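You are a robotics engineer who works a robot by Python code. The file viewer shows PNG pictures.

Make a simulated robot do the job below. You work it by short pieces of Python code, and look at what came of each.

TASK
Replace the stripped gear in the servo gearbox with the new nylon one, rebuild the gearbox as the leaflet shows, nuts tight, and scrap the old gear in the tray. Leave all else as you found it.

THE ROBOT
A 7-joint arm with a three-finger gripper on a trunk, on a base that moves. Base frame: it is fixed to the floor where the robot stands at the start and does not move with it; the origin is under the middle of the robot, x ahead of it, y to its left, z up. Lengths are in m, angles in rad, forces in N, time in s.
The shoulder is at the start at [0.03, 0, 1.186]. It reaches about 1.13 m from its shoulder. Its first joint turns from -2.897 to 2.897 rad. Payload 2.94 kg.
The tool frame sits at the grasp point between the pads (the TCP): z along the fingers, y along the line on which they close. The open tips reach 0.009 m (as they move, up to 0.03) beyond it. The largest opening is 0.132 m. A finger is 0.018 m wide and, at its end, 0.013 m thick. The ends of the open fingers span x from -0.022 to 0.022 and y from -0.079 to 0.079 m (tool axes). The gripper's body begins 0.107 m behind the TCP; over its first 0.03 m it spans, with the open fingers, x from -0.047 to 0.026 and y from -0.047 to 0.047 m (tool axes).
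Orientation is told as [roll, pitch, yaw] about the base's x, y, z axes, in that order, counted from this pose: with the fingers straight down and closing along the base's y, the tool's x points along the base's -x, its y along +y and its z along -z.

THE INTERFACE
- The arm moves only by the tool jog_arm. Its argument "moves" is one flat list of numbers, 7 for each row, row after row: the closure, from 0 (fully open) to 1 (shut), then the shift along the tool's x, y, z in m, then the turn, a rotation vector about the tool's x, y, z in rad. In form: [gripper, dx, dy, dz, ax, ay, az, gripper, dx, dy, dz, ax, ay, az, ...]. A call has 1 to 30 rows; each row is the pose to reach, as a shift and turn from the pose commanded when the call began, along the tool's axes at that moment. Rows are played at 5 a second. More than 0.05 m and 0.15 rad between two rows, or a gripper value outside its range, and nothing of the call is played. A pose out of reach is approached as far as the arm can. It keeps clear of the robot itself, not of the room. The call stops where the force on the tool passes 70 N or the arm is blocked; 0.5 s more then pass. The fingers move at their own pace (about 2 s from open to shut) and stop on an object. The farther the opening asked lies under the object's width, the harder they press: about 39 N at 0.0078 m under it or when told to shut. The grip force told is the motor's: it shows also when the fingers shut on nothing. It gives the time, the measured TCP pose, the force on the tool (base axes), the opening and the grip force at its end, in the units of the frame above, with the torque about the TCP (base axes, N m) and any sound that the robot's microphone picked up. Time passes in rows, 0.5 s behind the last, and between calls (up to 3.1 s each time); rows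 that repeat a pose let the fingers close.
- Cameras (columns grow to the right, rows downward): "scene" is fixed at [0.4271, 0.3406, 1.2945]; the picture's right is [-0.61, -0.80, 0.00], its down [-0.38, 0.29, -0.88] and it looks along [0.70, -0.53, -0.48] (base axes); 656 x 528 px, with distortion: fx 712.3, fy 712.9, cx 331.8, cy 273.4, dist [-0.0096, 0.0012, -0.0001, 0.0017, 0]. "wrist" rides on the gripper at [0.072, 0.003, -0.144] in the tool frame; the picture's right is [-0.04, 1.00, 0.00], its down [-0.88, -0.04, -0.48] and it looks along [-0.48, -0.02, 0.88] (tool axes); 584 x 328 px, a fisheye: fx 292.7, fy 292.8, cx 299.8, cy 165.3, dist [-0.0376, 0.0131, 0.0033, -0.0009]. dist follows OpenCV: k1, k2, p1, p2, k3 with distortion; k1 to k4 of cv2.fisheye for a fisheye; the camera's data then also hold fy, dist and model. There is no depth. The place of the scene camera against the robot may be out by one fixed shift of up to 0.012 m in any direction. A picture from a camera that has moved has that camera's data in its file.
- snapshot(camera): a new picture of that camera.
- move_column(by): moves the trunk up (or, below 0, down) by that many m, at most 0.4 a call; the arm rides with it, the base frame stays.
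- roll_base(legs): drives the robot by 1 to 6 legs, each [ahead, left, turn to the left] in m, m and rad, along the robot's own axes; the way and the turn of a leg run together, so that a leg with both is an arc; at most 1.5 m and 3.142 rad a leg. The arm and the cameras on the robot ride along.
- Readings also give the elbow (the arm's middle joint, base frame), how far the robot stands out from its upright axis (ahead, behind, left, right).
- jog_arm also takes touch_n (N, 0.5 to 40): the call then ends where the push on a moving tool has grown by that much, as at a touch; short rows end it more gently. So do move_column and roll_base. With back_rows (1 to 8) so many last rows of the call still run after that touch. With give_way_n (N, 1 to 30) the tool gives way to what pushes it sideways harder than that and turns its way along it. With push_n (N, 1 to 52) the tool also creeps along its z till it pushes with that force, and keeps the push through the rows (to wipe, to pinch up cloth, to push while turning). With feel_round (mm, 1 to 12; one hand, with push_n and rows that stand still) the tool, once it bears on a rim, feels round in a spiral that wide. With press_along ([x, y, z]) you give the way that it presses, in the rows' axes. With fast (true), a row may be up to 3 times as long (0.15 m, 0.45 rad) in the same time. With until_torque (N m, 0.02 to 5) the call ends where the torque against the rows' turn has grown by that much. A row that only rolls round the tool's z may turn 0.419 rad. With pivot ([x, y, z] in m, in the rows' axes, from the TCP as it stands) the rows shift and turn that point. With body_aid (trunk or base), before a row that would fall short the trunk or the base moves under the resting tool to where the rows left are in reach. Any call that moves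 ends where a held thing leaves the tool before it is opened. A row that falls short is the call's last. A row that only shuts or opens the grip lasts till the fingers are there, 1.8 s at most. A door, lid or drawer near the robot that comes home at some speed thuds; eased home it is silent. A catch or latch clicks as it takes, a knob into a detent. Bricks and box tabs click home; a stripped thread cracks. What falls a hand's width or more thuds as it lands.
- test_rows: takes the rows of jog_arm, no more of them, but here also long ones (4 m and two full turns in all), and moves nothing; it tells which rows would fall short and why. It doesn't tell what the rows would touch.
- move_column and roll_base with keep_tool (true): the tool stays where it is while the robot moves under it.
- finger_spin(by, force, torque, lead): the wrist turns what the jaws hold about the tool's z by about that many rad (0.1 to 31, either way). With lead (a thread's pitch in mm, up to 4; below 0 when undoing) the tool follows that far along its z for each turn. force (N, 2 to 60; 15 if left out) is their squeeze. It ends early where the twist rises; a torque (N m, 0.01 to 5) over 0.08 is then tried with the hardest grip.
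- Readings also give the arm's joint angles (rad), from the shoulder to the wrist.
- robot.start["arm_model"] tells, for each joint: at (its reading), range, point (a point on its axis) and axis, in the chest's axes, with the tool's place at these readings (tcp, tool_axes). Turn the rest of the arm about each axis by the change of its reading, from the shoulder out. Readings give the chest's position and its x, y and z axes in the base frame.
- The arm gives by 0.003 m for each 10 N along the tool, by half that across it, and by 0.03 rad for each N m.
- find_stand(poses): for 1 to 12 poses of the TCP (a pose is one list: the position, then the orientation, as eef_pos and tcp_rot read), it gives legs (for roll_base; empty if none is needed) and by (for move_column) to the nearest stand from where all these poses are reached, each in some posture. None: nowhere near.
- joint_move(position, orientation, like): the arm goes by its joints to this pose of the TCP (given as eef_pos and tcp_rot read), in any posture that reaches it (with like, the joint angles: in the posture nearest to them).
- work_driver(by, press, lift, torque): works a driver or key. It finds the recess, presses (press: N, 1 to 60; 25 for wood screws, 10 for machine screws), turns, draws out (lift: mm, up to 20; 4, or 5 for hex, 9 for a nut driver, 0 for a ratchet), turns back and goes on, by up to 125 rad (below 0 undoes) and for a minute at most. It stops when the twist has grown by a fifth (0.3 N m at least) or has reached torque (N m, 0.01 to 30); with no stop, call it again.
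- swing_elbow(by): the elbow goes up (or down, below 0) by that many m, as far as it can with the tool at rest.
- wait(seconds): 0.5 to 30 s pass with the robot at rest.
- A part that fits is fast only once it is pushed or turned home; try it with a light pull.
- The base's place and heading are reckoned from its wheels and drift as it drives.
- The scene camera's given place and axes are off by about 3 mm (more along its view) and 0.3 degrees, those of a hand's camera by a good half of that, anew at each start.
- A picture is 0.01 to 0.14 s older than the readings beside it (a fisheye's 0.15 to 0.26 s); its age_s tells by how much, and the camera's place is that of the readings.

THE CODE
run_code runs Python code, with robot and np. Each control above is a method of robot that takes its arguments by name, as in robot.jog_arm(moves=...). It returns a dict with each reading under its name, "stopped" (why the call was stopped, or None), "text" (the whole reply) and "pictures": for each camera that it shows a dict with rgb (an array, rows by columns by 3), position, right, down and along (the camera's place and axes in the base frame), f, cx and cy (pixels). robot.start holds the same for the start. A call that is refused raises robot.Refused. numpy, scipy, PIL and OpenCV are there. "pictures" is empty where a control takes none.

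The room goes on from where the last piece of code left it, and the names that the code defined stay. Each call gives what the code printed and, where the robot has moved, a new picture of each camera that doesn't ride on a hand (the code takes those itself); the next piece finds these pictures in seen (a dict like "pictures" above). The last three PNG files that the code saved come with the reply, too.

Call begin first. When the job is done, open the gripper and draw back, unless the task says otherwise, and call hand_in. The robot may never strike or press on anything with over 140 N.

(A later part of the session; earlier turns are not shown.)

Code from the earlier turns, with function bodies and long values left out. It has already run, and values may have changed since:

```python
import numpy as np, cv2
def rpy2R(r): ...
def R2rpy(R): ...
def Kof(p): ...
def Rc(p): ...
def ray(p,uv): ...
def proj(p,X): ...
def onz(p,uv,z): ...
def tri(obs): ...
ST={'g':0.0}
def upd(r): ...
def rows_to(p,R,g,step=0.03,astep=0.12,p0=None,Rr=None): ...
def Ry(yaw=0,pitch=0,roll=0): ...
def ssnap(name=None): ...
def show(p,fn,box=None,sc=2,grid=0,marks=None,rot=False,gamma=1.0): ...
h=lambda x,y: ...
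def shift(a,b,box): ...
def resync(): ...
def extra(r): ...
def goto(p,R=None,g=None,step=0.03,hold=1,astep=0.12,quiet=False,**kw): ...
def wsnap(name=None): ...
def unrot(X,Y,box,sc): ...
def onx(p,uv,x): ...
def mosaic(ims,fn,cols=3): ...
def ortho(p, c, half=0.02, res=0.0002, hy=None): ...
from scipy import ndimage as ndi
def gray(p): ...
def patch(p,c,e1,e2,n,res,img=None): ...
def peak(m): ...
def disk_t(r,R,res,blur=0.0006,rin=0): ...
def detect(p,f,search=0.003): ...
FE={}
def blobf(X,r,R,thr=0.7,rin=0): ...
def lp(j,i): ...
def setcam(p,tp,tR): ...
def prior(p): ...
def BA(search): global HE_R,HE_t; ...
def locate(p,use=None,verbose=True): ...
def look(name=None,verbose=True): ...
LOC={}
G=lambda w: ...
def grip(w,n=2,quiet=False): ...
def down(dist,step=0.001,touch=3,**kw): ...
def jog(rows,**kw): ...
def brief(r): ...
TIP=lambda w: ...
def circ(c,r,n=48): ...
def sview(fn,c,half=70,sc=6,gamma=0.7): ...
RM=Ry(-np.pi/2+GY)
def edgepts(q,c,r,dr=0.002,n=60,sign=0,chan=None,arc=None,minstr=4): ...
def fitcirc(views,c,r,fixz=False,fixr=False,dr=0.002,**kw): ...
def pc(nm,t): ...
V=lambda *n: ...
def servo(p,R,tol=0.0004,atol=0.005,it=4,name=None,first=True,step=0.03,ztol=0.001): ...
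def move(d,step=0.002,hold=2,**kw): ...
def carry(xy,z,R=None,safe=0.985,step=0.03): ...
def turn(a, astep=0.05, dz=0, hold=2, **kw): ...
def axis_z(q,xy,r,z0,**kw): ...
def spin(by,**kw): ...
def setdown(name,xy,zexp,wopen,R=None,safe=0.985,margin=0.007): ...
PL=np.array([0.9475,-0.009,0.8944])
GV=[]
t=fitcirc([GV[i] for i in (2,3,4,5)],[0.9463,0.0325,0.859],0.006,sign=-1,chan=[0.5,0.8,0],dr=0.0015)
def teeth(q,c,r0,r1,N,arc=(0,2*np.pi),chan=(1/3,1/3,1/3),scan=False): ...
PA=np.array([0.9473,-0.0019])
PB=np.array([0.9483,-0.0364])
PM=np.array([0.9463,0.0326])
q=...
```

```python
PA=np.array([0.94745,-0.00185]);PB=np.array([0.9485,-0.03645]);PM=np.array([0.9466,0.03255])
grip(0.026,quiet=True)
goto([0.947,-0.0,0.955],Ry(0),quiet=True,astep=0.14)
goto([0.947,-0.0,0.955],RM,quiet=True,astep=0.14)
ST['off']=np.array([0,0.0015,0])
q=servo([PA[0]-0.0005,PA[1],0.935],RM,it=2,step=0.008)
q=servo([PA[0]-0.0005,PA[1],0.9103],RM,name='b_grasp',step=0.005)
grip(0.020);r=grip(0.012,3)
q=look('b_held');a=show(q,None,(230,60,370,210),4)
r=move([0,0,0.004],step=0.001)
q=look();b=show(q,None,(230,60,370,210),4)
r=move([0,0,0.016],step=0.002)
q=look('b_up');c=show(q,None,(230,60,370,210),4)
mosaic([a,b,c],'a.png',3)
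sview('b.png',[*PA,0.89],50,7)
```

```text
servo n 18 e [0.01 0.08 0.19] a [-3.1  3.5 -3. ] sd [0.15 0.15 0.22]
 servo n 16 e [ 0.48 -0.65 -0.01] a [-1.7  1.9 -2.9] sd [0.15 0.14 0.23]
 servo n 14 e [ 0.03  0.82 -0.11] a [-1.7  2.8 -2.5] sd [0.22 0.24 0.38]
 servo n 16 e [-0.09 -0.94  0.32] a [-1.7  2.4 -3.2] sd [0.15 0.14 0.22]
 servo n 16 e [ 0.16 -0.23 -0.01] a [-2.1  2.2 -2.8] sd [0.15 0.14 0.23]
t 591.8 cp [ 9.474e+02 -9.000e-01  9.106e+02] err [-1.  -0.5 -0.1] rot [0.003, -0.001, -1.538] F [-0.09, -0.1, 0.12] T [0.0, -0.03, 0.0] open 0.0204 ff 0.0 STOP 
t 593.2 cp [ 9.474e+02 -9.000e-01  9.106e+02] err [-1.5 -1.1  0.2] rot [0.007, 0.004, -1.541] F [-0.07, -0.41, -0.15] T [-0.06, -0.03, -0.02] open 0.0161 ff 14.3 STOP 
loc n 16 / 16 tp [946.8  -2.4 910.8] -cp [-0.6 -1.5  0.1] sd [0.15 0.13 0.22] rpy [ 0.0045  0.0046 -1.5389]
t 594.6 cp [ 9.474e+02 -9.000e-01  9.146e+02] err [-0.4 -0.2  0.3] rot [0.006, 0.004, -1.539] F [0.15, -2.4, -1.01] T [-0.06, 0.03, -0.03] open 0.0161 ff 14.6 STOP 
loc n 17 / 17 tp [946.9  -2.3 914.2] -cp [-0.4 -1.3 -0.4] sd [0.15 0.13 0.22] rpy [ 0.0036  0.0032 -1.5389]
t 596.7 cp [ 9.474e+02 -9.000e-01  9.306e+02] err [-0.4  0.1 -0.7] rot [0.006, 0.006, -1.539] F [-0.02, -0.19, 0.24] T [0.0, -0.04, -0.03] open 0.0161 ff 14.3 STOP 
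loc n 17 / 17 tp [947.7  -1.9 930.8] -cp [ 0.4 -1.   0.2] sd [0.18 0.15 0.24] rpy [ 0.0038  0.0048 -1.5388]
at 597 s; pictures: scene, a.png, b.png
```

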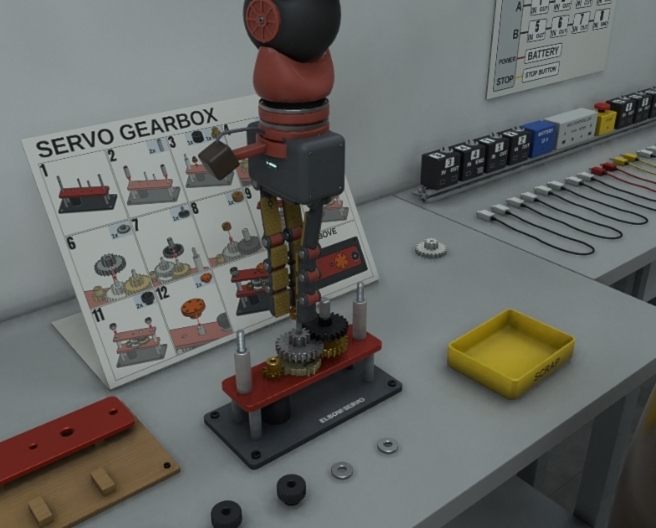

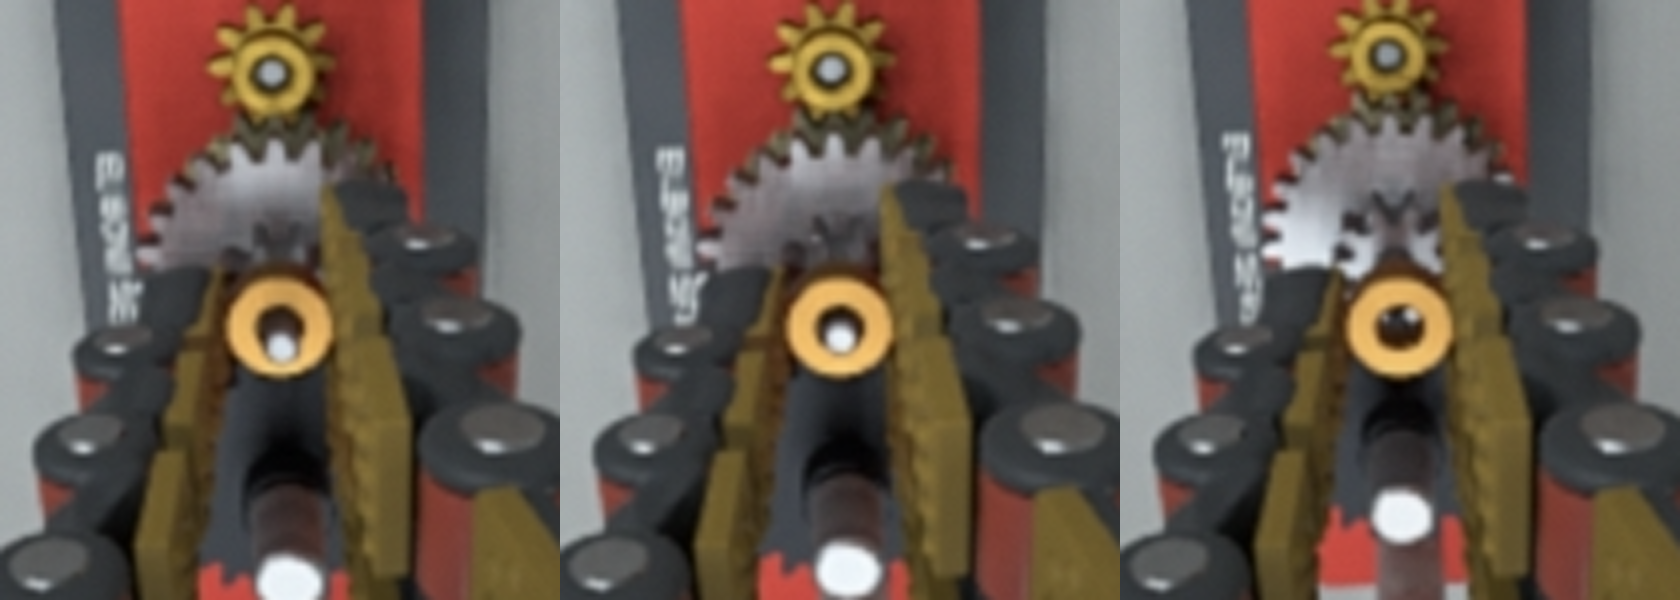

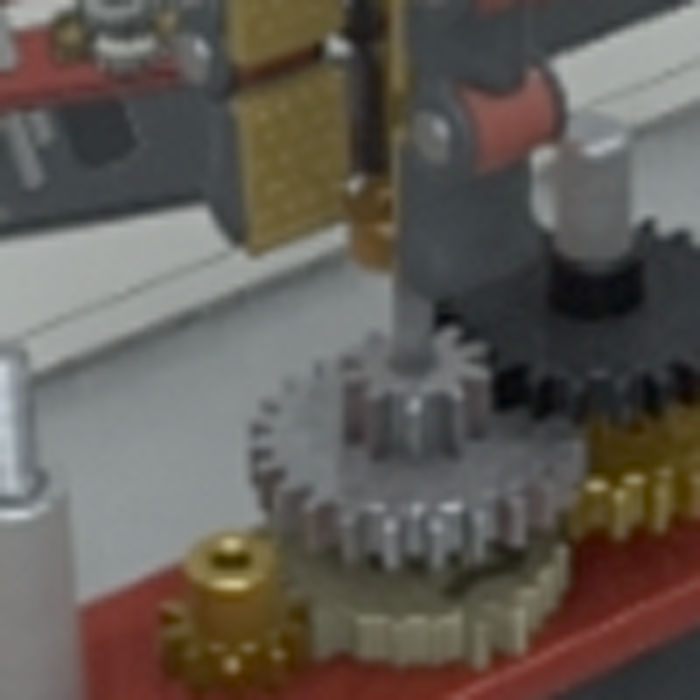

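```python
ims=setdown('bush',(0.84,-0.095),0.8115,0.026,safe=0.965)
grip(0.024,quiet=True)
ST['off']=np.array([0,0.0012,0])
carry(PB+ST['off'][:2],0.945,RM,safe=0.965)
q=servo([PB[0]-0.0007,PB[1],0.943],RM,it=2,step=0.008)
q=servo([PB[0]-0.0007,PB[1],0.9178],RM,name='g7_grasp',step=0.005)
grip(0.016);r=grip(0.006,3)
q=look('g7_held');a=show(q,None,(230,60,370,210),4)
r=move([0,0,0.003],step=0.001)
q=look();b=show(q,None,(230,60,370,210),4)
mosaic(ims+[a,b],'a.png',3)
sview('b.png',[*PB,0.89],50,7)
```

```text
t 601.1 cp [840.  -95.  818.5] err [ 1.  -0.6 -0.7] rot [0.005, 0.001, -1.54] F [0.15, 0.18, -0.56] T [0.01, -0.02, -0.01] open 0.0161 ff 14.3 STOP 
t 603.7 cp [840.  -95.  811.3] err [0.9 0.  0. ] rot [0.005, 0.001, -1.54] F [1.1, 0.0, 0.0] T [0.04, 0.01, -0.02] open 0.0161 ff 13.9 STOP stopped in row 10: the force on the tool changed by as much as was asked; the commanded pose now lies on the r
t 604.5 cp [840.  -95.  810.9] err [1.1 0.  0.1] rot [0.005, 0.001, -1.54] F [0.06, 0.07, 0.58] T [0.01, 0.02, 0.0] open 0.0161 ff 14.5 STOP 
loc n 3 / 3 tp [841.4 -96.7 844. ] -cp [ 1.4 -1.7 -1.9] sd [0.19 0.28 0.65] rpy [ 1.0000e-03  3.0000e-04 -1.5397e+00]
t 614.3 cp [948.5 -35.2 945. ] err [ 1.9 -1.4 -1. ] rot [0.007, 0.004, -1.539] F [0.36, 0.27, -0.14] T [0.03, 0.0, 0.03] open 0.0242 ff 0.0 STOP 
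 servo n 18 e [-1.7   0.16  1.16] a [-3.2  4.9 -2.5] sd [0.18 0.24 0.33]
 servo n 18 e [ 0.63  0.32 -0.62] a [-3.5  5.3 -2.5] sd [0.19 0.24 0.34]
 servo n 15 e [-0.19 -0.28  1.67] a [-1.7  2.3 -2.5] sd [0.2  0.24 0.38]
 servo n 15 e [ 0.11 -0.06  0.18] a [-2.4  2.7 -2.5] sd [0.2  0.24 0.4 ]
t 619.1 cp [946.7 -35.  919.7] err [ 0.7 -1.  -3.1] rot [0.001, 0.003, -1.537] F [-0.04, -0.07, -0.19] T [0.03, 0.04, -0.02] open 0.0159 ff 0.1 STOP 
t 620.5 cp [946.7 -35.  919.7] err [ 0.9 -0.7 -2.9] rot [0.003, 0.0, -1.537] F [0.47, 0.73, 0.49] T [0.04, -0.03, 0.02] open 0.0106 ff 20.9 STOP 
loc n 15 / 15 tp [947.6 -36.6 917.9] -cp [ 0.9 -1.6 -1.9] sd [0.2  0.24 0.37] rpy [ 0.0016 -0.     -1.538 ]
t 621.8 cp [946.7 -35.  922.7] err [ 0.6 -0.6 -1.9] rot [0.004, 0.0, -1.537] F [2.07, -0.21, -1.62] T [-0.01, -0.09, 0.04] open 0.0106 ff 20.3 STOP 
loc n 15 / 15 tp [947.5 -36.6 920.3] -cp [ 0.8 -1.6 -2.4] sd [0.2  0.24 0.38] rpy [ 1.2000e-03 -3.0000e-04 -1.5383e+00]
at 622 s; pictures: scene, a.png, b.png
```

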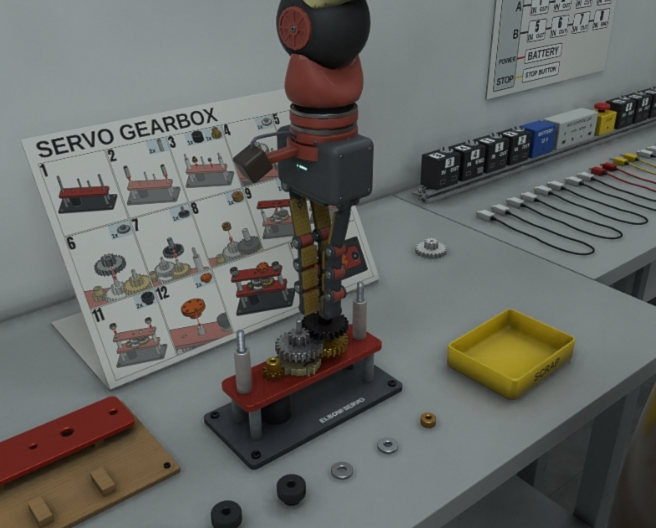

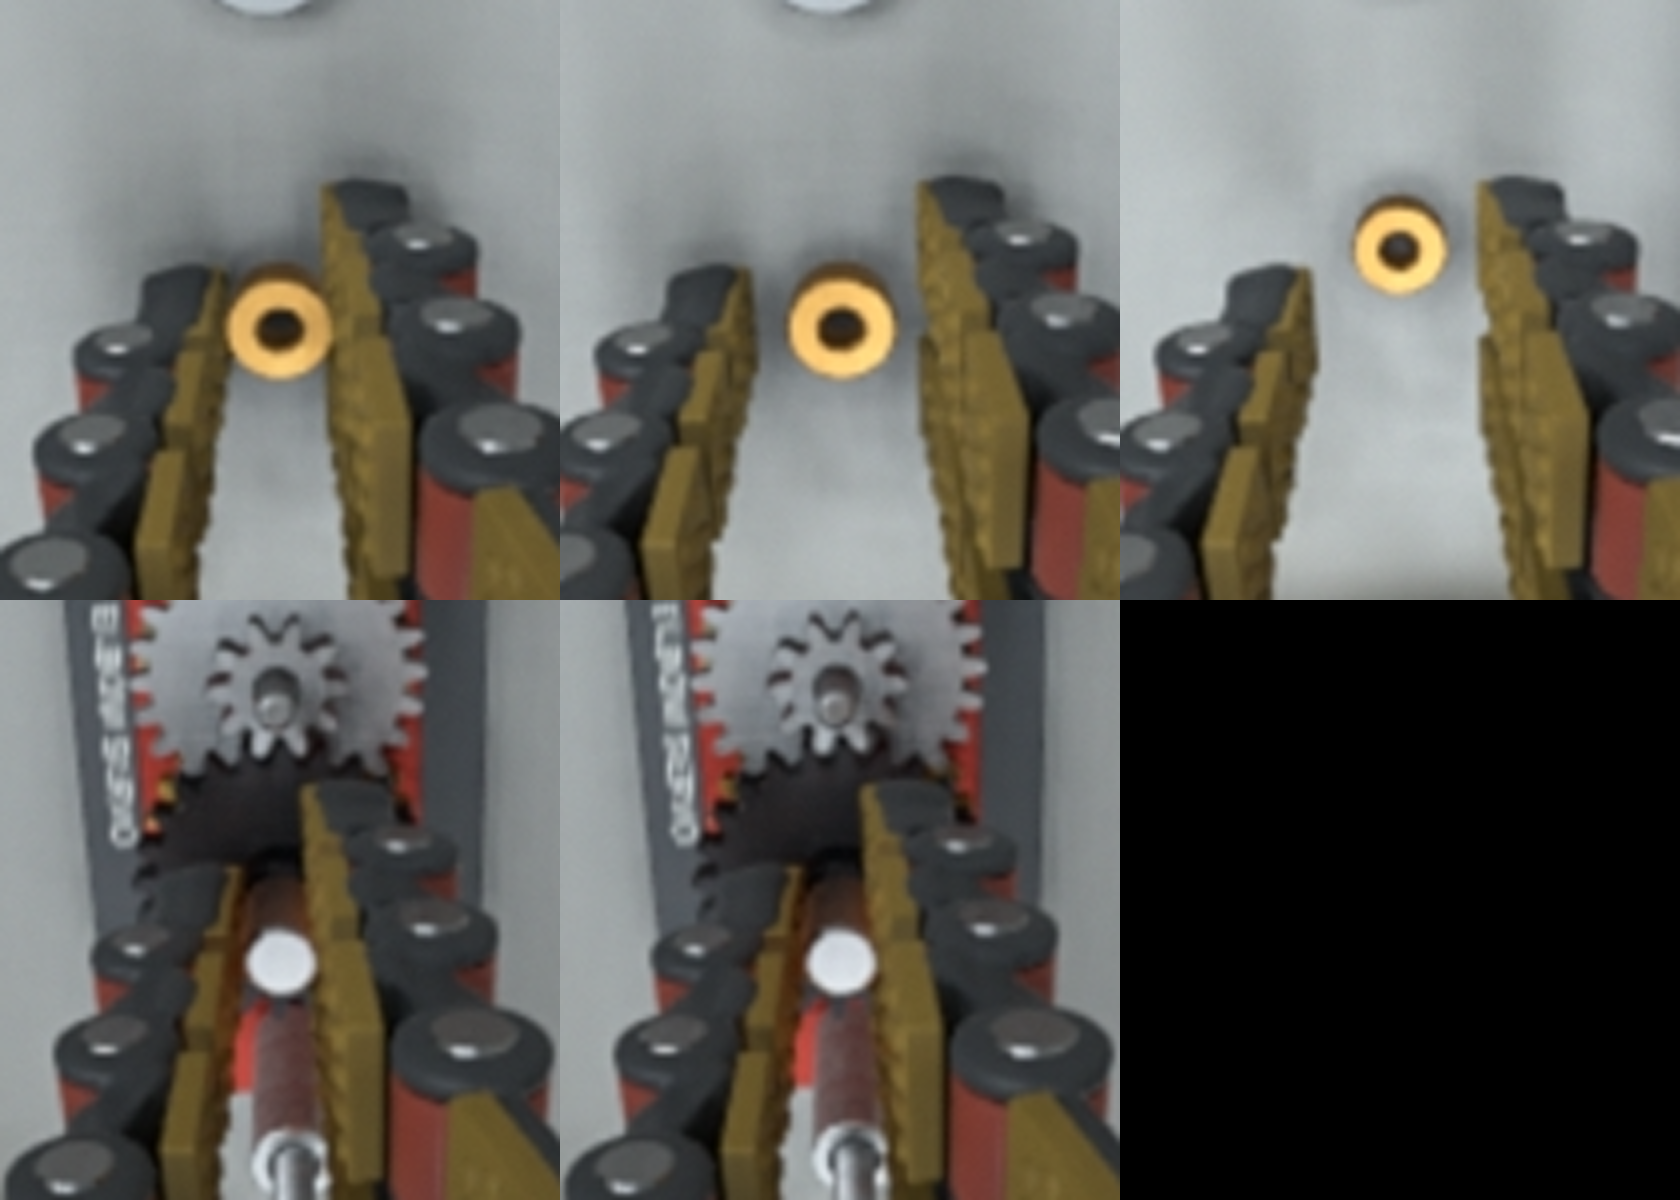

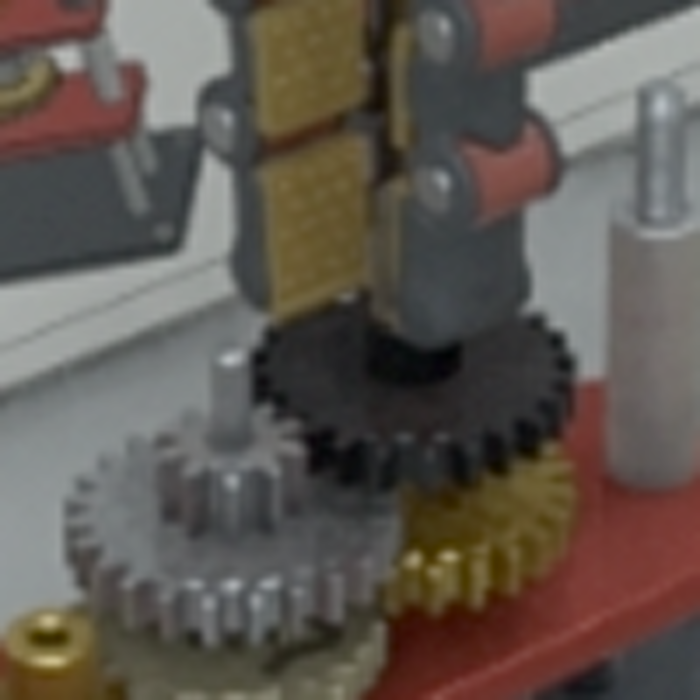

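```python
for i in range(4):
    r=move([0,0,0.006],step=0.0015,hold=2)
    if r['stopped'] or abs(r['force'][2])>10: break
q=look('g7_up');a=show(q,None,(230,60,370,210),4)
b=sview(None,[*PB,0.89],50,5.6)
ims=setdown('g7',(1.0,-0.33),0.830,0.024,safe=0.985)
mosaic(ims+[a,b],'a.png',3)
```

```text
t 623.3 cp [946.7 -35.  928.7] err [ 0.8 -0.5 -1.5] rot [0.003, 0.0, -1.537] F [0.26, 0.75, -1.59] T [0.04, -0.06, 0.02] open 0.0106 ff 20.2 STOP 
t 624.9 cp [946.7 -35.  934.7] err [-2.4 -1.9 -2.4] rot [0.0, 0.0, -1.539] F [0.1, -0.18, -1.23] T [-0.01, 0.0, 0.0] open 0.0106 ff 20.2 STOP 
t 626.3 cp [946.7 -35.  940.7] err [-0.  -0.4 -0.9] rot [0.0, 0.0, -1.539] F [-0.01, -0.19, -0.55] T [0.03, -0.03, -0.03] open 0.0106 ff 20.2 STOP 
t 627.9 cp [946.7 -35.  946.7] err [ 0.5  0.5 -0.6] rot [0.0, 0.0, -1.539] F [-0.19, 0.11, -1.34] T [0.03, 0.02, -0.03] open 0.0106 ff 20.4 STOP 
loc n 18 / 18 tp [946.9 -36.  945.4] -cp [ 0.1 -1.  -1.3] sd [0.19 0.24 0.33] rpy [ 8.0000e-04 -8.0000e-04 -1.5392e+00]
t 634.1 cp [1000. -330.  837.] err [ 0.3 -0.8 -0.9] rot [0.002, 0.002, -1.539] F [0.16, 0.32, -1.96] T [0.0, -0.03, 0.01] open 0.0106 ff 20.5 STOP 
t 636.2 cp [1000.  -330.   828.9] err [1.6 1.5 0. ] rot [0.0, 0.002, -1.539] F [-0.2, -0.8, -1.0] T [0.03, -0.03, 0.02] open 0.0099 ff 19.7 STOP stopped in row 8: the force on the tool changed by as much as was asked; the commanded pose now lies on the ro
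t 637.0 cp [1000.  -330.   828.5] err [1.4 1.4 0.4] rot [0.0, 0.002, -1.539] F [0.0, 0.43, -0.99] T [0.01, 0.0, -0.02] open 0.0099 ff 19.5 STOP 
loc: no features
at 641 s; pictures: scene, a.png
```

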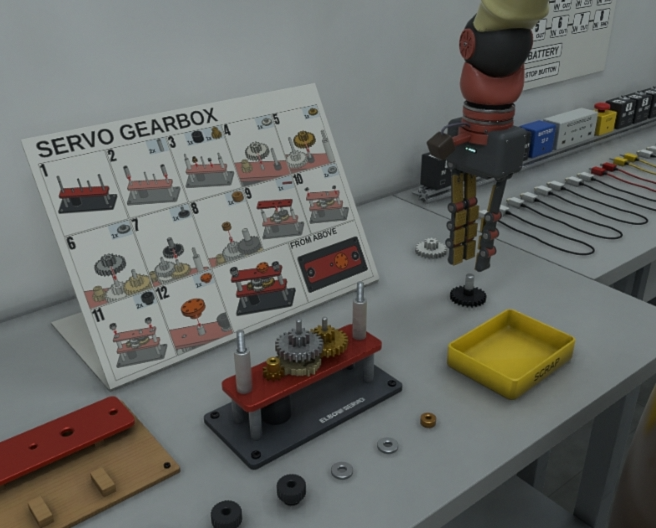

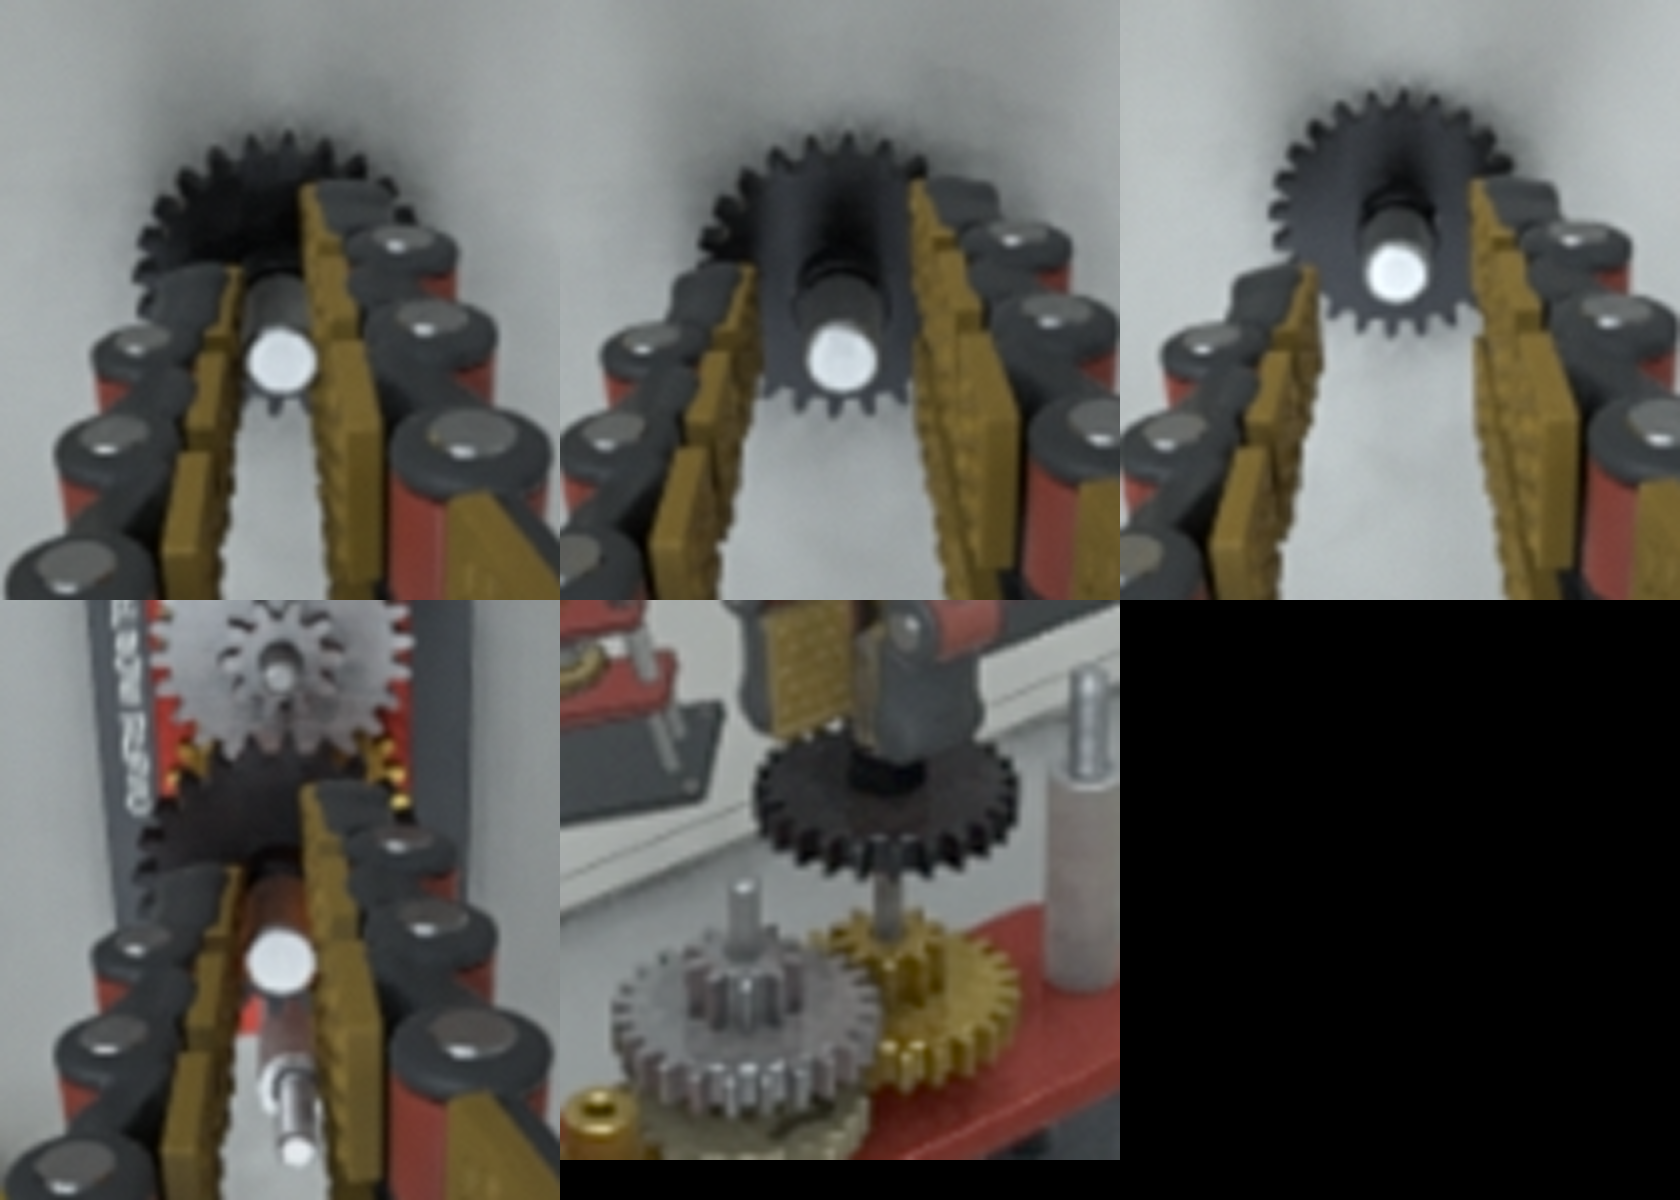

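```python
grip(0.066,quiet=True)
ST['off']=np.array([0,0.0012,0.001])
carry((0.948,-0.085),0.945,RM,safe=0.975);G2=[look()]
goto((0.948,-0.045,0.945),RM,hold=2,quiet=True);G2.append(look())
q=servo([PA[0]-0.0003,PA[1],0.93],RM,it=2,step=0.01);G2.append(q)
q=servo([PA[0]-0.0003,PA[1],0.8905],RM,name='g6_grasp',step=0.006);G2.append(q)
t=fitcirc(G2,[*PB,0.884],0.0025,sign=-1,chan=[0,0,1],dr=0.001);pc('pinB',t)
t=fitcirc(G2,[*PA,0.894],0.0025,sign=-1,dr=0.001);pc('pinA',t)
for q in G2: print(teeth(q,[*PA,0.8675],0.0228,0.0248,24,chan=(0,.5,.5)),teeth(q,[*PA,0.879],0.009,0.011,10),teeth(q,[*PB,0.858],0.0228,0.0248,24,chan=(0,1,0),arc=(np.pi,2*np.pi)),teeth(q,[*PB,0.869],0.009,0.011,10,chan=(0,1,0)))
grip(0.055);r=grip(0.046,3)
q=look('g6_held');a=show(q,None,(230,60,370,210),4)
r=move([0,0,0.003],step=0.001)
q=look();b=show(q,None,(230,60,370,210),4)
c=sview(None,[*PA,0.88],50,5.6)
mosaic([a,b,c],'a.png',3)
mosaic([ortho(q,[0.947,-0.01,0.869],0.035,0.0002,0.075)[0] for q in G2],'b.png',2)
```

```text
t 647.3 cp [948. -85. 945.] err [-2.  -1.7  0.4] rot [-0.003, 0.003, -1.538] F [0.37, -0.48, -0.5] T [-0.01, -0.03, 0.04] open 0.0655 ff 0.1 STOP 
loc n 15 / 16 tp [946.8 -85.9 945.2] -cp [-1.2 -0.9  0.2] sd [0.18 0.24 0.24] rpy [-5.0000e-04  2.6000e-03 -1.5388e+00]
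loc n 17 / 18 tp [947.5 -45.3 944.5] -cp [-0.5 -0.3 -0.5] sd [0.19 0.27 0.25] rpy [ 1.3000e-03 -4.0000e-04 -1.5375e+00]
 servo n 17 e [-0.   -0.38 -1.45] a [-0.6 -1.8 -3.5] sd [0.17 0.18 0.21]
 servo n 16 e [-0.02  0.1   0.09] a [-3.  -2.  -3.2] sd [0.17 0.17 0.21]
 servo n 13 e [ 0.68 -0.29 -0.31] a [-2.1 -1.3 -3.4] sd [0.23 0.23 0.3 ]
 servo n 12 e [-0.28 -0.25  0.2 ] a [-1.7 -0.  -2.7] sd [0.23 0.23 0.28]
pinB [948.64 -35.8  885.19] 2.12 (148, 240)
pinA [947.7   -2.02 893.95] 2.07 (192, 240)
(np.float64(4.36), np.float64(18.7)) (np.float64(5.38), np.float64(11.1)) (np.float64(0.94), np.float64(26.3)) (np.float64(1.48), np.float64(6.3))
(np.float64(3.67), np.float64(28.0)) (np.float64(3.41), np.float64(7.8)) (np.float64(1.02), np.float64(34.0)) (np.float64(0.3), np.float64(15.2))
(np.float64(3.69), np.float64(35.9)) (np.float64(2.42), np.float64(22.1)) (np.float64(0.79), np.float64(32.8)) (np.float64(0.13), np.float64(17.4))
(np.float64(3.64), np.float64(33.4)) (np.float64(1.81), np.float64(20.2)) (np.float64(1.13), np.float64(30.4)) (np.float64(34.81), np.float64(17.8))
t 654.4 cp [947.7  -1.2 890. ] err [1.3 1.6 1.5] rot [-0.002, 0.001, -1.538] F [-0.04, -0.17, -0.25] T [0.0, -0.01, 0.02] open 0.0547 ff 0.1 STOP 
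t 655.6 cp [947.7  -1.2 890. ] err [-0.2  1.   0.1] rot [0.003, 0.008, -1.539] F [0.01, -0.06, 0.12] T [-0.06, -0.03, -0.01] open 0.0506 ff 19.1 STOP 
loc n 13 / 14 tp [947.3  -1.5 890.9] -cp [-0.5 -0.3  0.9] sd [0.14 0.13 0.19] rpy [ 8.0000e-04  6.9000e-03 -1.5391e+00]
t 656.9 cp [947.7  -1.2 893. ] err [-0.2 -0.8  1.4] rot [0.005, 0.008, -1.539] F [0.32, 0.59, -1.15] T [0.02, -0.04, 0.04] open 0.0506 ff 18.4 STOP 
loc n 12 / 13 tp [947.6  -2.  893.7] -cp [-0.1 -0.9  0.7] sd [0.23 0.23 0.3 ] rpy [ 0.0023  0.0065 -1.539 ]
at 657 s; pictures: scene, a.png, b.png
```

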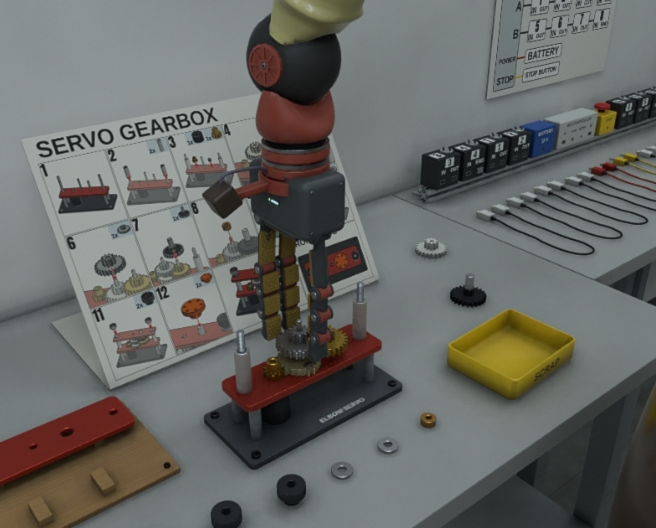

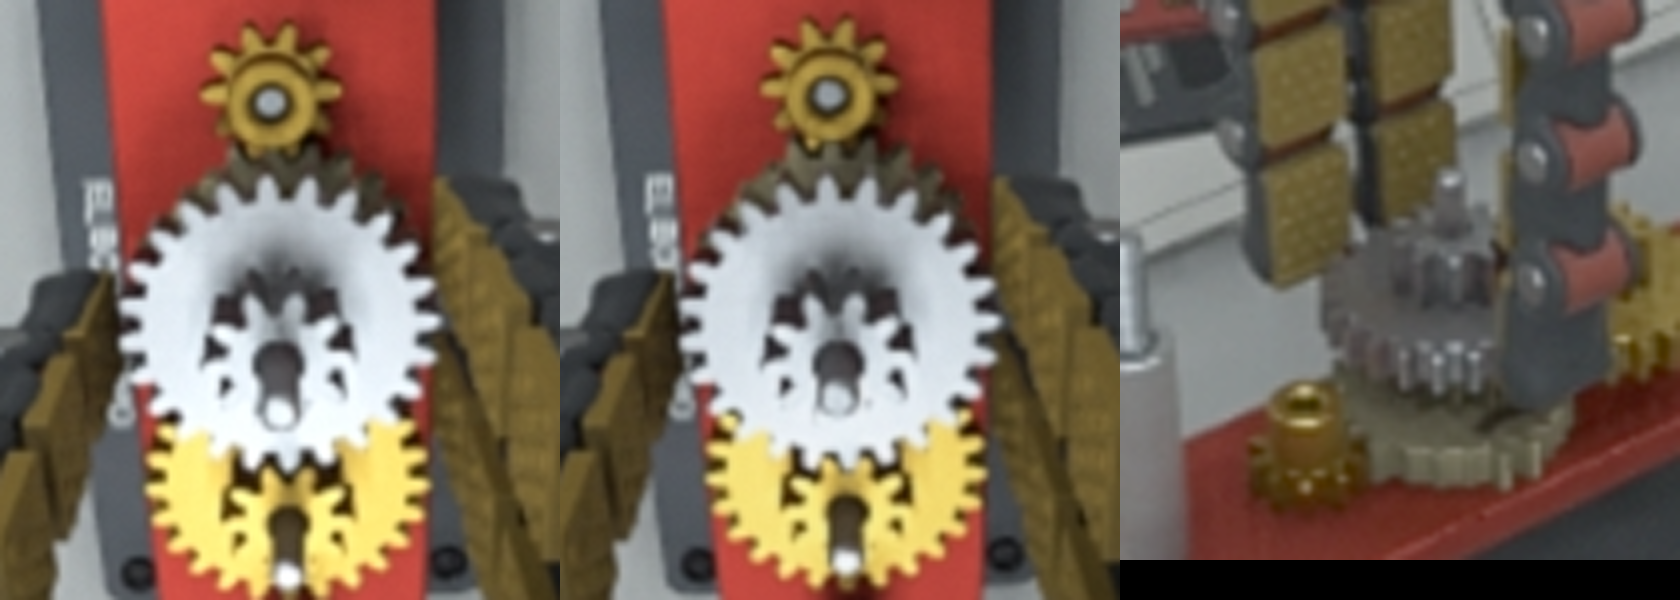

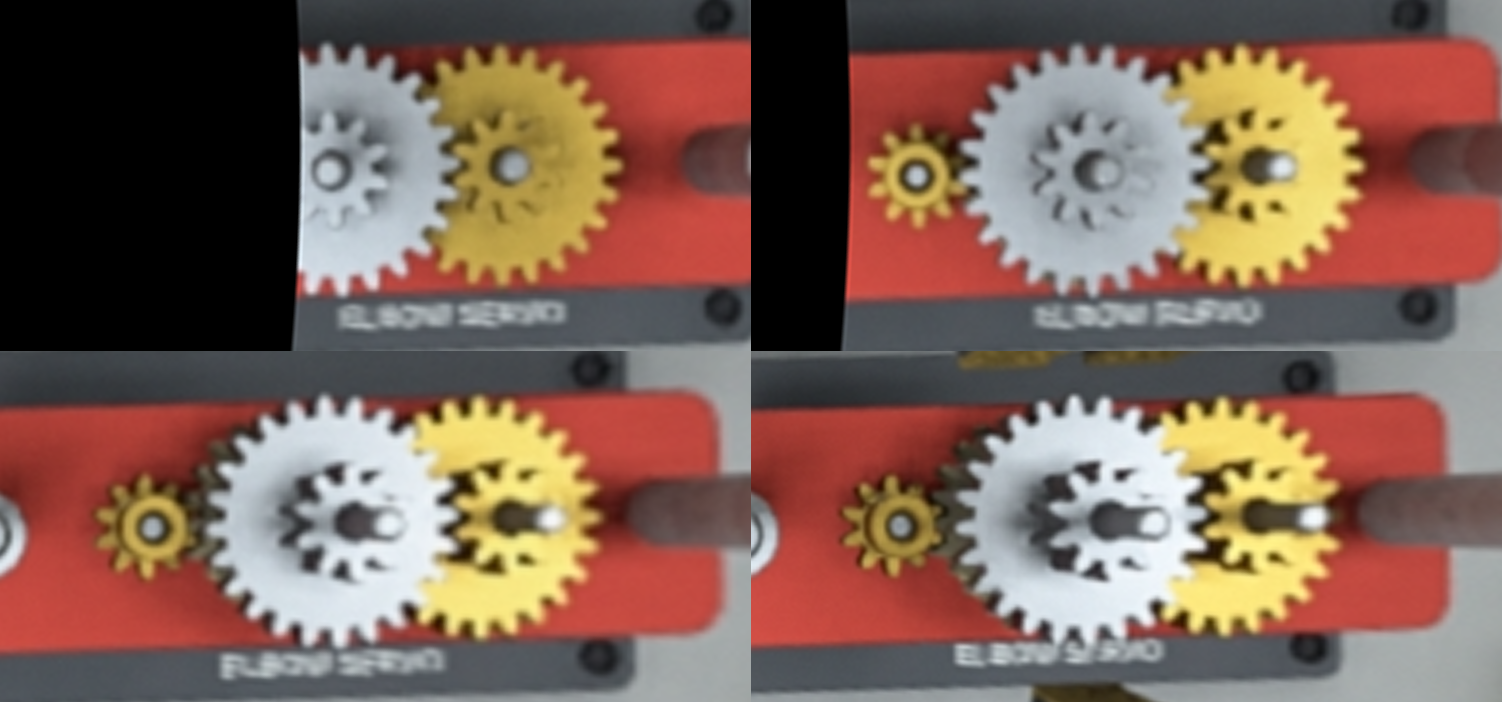

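```python
for i in range(5):
    r=move([0,0,0.008],step=0.002,hold=2)
    if r['stopped'] or abs(r['force'][2])>10: break
q=look('g6_up');a=show(q,None,(230,60,370,210),4)
ims=setdown('g6',(1.0,-0.26),0.8112,0.064,safe=0.975)
ST['off']=np.array([0,0.0008,0])
carry((0.948,-0.06),0.945,RM,safe=0.975);G3=[look()]
q=servo([PB[0]-0.0003,PB[1],0.925],RM,it=2,step=0.01);G3.append(q)
q=servo([PB[0]-0.0003,PB[1],0.881],RM,name='g5_grasp',step=0.006);G3.append(q)
b=show(q,None,(230,60,370,210),4)
c=sview(None,[*PB,0.87],50,5.6)
mosaic(ims+[a,b,c],'a.png',3)
mosaic([ortho(q,[0.947,-0.01,0.858],0.035,0.0002,0.075)[0] for q in G3],'b.png',2)
```

```text
t 658.4 cp [947.7  -1.2 901. ] err [-0.6 -0.7  0.5] rot [0.005, 0.01, -1.539] F [-0.46, 2.33, -2.45] T [0.05, 0.05, 0.0] open 0.0506 ff 19.1 STOP 
t 659.9 cp [947.7  -1.2 909. ] err [-0.4 -0.4  1. ] rot [0.005, 0.01, -1.539] F [-0.28, 1.16, -1.69] T [0.04, 0.0, -0.02] open 0.0506 ff 19.5 STOP 
t 661.4 cp [947.7  -1.2 917. ] err [-0.5 -0.2  1.1] rot [0.005, 0.008, -1.539] F [-0.24, 0.89, -1.39] T [-0.03, 0.02, -0.02] open 0.0506 ff 18.3 STOP 
t 663.0 cp [947.7  -1.2 925. ] err [-1.3 -0.6  0.8] rot [0.005, 0.008, -1.539] F [0.27, 0.36, -1.53] T [0.01, 0.0, 0.02] open 0.0506 ff 18.6 STOP 
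t 664.5 cp [947.7  -1.2 933. ] err [-0.3  0.7  0.8] rot [0.005, 0.008, -1.539] F [0.37, -0.28, -1.26] T [0.01, 0.02, -0.02] open 0.0506 ff 19.0 STOP 
loc n 17 / 18 tp [948.   -1.8 934.2] -cp [ 0.3 -0.7  1.2] sd [0.16 0.18 0.23] rpy [ 0.0017  0.0069 -1.5387]
t 670.7 cp [1000.  -260.   818.2] err [0.7 0.2 0.1] rot [0.004, 0.0, -1.537] F [0.12, -0.46, -2.02] T [0.01, -0.01, -0.01] open 0.0506 ff 18.8 STOP 
t 673.0 cp [1000. -260.  811.] err [-0.4 -0.3  0. ] rot [0.004, 0.0, -1.537] F [0.5, -0.3, -1.5] T [0.01, 0.0, -0.02] open 0.0506 ff 18.8 STOP stopped in row 9: the force on the tool changed by as much as was asked; the commanded pose now lies on the ro
t 673.8 cp [1000.  -260.   810.6] err [1.  0.6 0.2] rot [0.0, 0.001, -1.538] F [-0.74, -0.21, 1.23] T [0.03, 0.09, 0.0] open 0.0506 ff 19.0 STOP 
loc n 2 / 2 tp [1001.  -259.6  845.5] -cp [ 1.   0.4 -0.1] sd [0.46 0.33 0.59] rpy [ 0.0025  0.0048 -1.5392]
t 683.0 cp [948. -60. 945.] err [-0.1 -1.   0.9] rot [0.002, 0.002, -1.537] F [0.1, -0.13, -0.05] T [-0.01, -0.01, 0.01] open 0.0641 ff 0.1 STOP 
loc n 17 / 18 tp [947.9 -60.5 945.3] -cp [-0.1 -0.5  0.3] sd [0.18 0.23 0.22] rpy [ 0.0032  0.0017 -1.5386]
 servo n 15 e [ 0.24  0.52 -0.07] a [-0.2  2.5 -3.2] sd [0.21 0.24 0.23]
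 servo n 15 e [ 0.31  0.84 -0.34] a [-1.2  2.8 -2.4] sd [0.21 0.23 0.22]
 servo n 13 e [-1.2  -1.34  0.58] a [-2.1  1.8 -3.3] sd [0.16 0.19 0.25]
 servo n 13 e [-0.16  0.51  0.83] a [-2.6  1.9 -3.3] sd [0.19 0.19 0.28]
 servo n 14 e [ 0.73 -0.39 -0.61] a [-2.4  2.5 -3.4] sd [0.17 0.2  0.26]
 servo n 13 e [-1.03  0.16 -0.37] a [-0.6  2.2  6.3] sd [0.19 0.19 0.28]
at 689 s; pictures: scene, a.png, b.png
```

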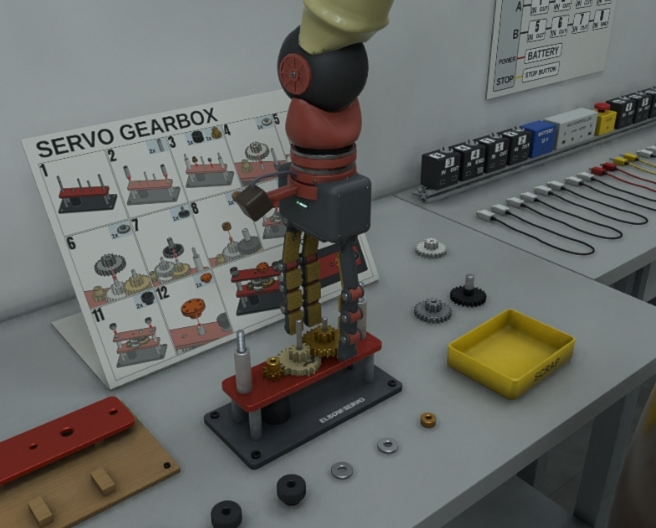

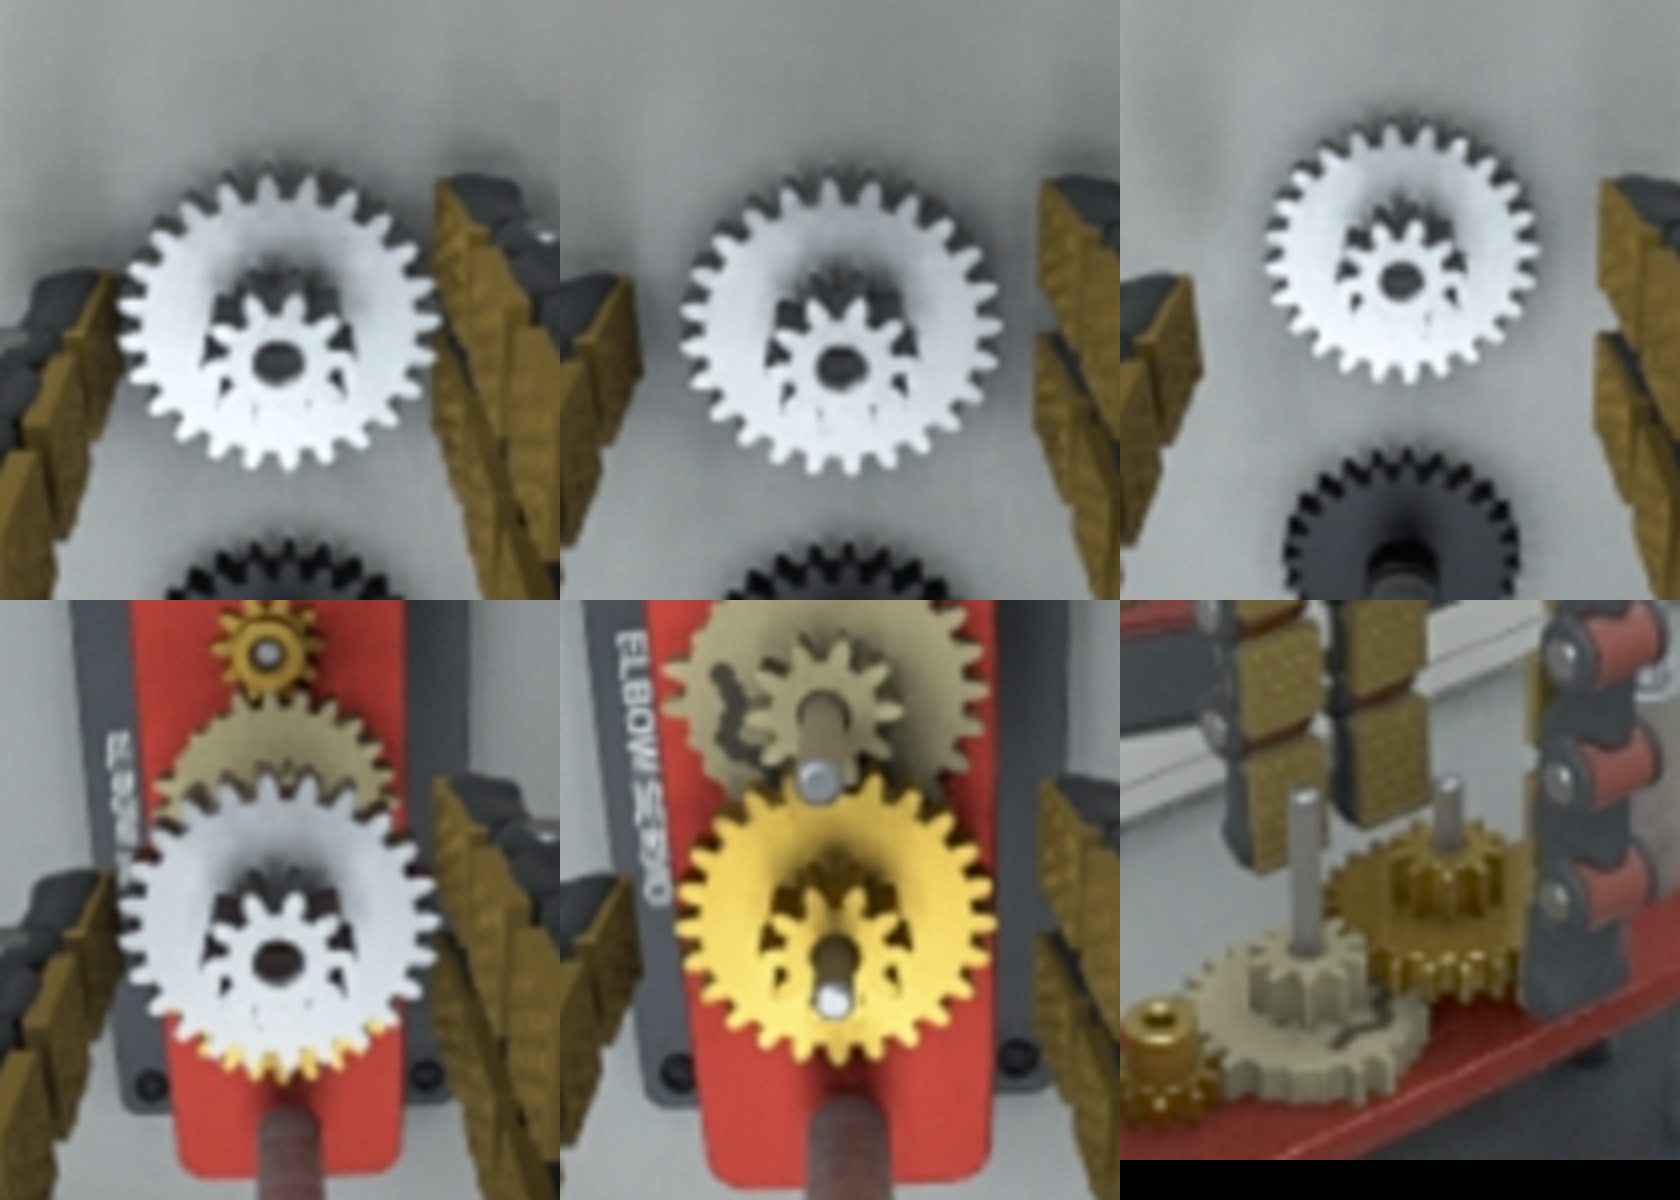

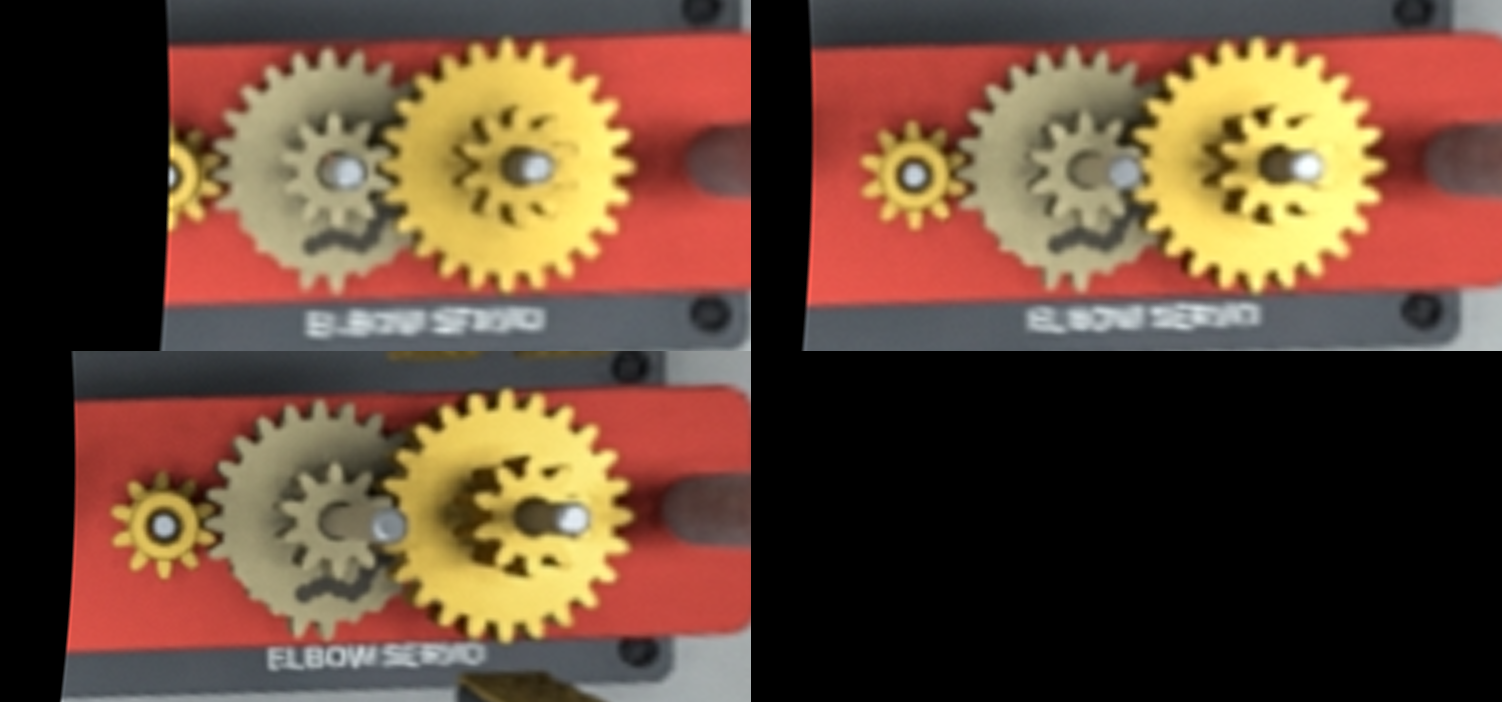

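```python
move([-0.0005,0,0],quiet=True)
grip(0.055);r=grip(0.046,3)
q=look('g5_held');a=show(q,None,(230,60,370,210),4)
r=move([0,0,0.003],step=0.001)
for i in range(5):
    r=move([0,0,0.008],step=0.002,hold=2)
    if r['stopped'] or abs(r['force'][2])>10: break
q=look('g5_up');b=show(q,None,(230,60,370,210),4)
c=sview(None,[*PB,0.87],50,5.6)
mosaic([a,b,c],'a.png',3)
```

```text
t 691.1 cp [947.5 -35.5 881.3] err [-0.7 -0.9  1.4] rot [0.001, -0.001, -1.547] F [-0.09, 0.13, -0.02] T [0.01, 0.03, 0.02] open 0.0549 ff 0.1 STOP 
t 692.5 cp [947.5 -35.5 881.3] err [0.7 0.1 0.7] rot [0.004, -0.001, -1.547] F [1.02, -0.23, 0.69] T [-0.08, -0.03, -0.05] open 0.0502 ff 19.1 STOP 
loc n 13 / 14 tp [948.1 -36.8 881.9] -cp [ 0.5 -1.3  0.6] sd [0.19 0.2  0.28] rpy [ 2.6000e-03 -1.0000e-04 -1.5471e+00]
t 693.6 cp [947.5 -35.5 884.3] err [-0.7 -0.4 -0.6] rot [0.004, 0.001, -1.547] F [2.63, -0.58, -2.62] T [-0.02, -0.07, -0.04] open 0.0502 ff 18.1 STOP 
t 694.9 cp [947.5 -35.5 892.3] err [ 0.5 -0.4  1.1] rot [0.006, 0.002, -1.547] F [3.37, 0.45, -2.16] T [0.02, -0.04, -0.03] open 0.0502 ff 18.7 STOP 
t 696.2 cp [947.5 -35.5 900.3] err [-0.2 -0.2 -1. ] rot [0.002, 0.002, -1.546] F [1.19, 0.16, -1.55] T [-0.01, -0.03, -0.01] open 0.0502 ff 18.8 STOP 
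t 697.5 cp [947.5 -35.5 908.3] err [0.8 0.6 0.1] rot [0.004, 0.001, -1.546] F [0.06, 0.28, 0.15] T [-0.02, -0.03, 0.01] open 0.0458 ff 0.7 STOP 
t 698.3 cp [948.9 -35.5 908.9] err [0. 0. 0.] rot [0.002, 0.001, -1.546] F [-0.1, 0.0, -0.6] T [-0.03, -0.02, -0.01] open 0.0454 ff 0.1 STOP stopped in row 2: the held thing left the tool; the commanded pose is now the measured one
loc n 15 / 15 tp [948.1 -36.1 909.2] -cp [-0.8 -0.6  0.3] sd [0.19 0.2  0.22] rpy [ 1.9000e-03  4.0000e-04 -1.5471e+00]
at 698 s; pictures: scene, a.png
```

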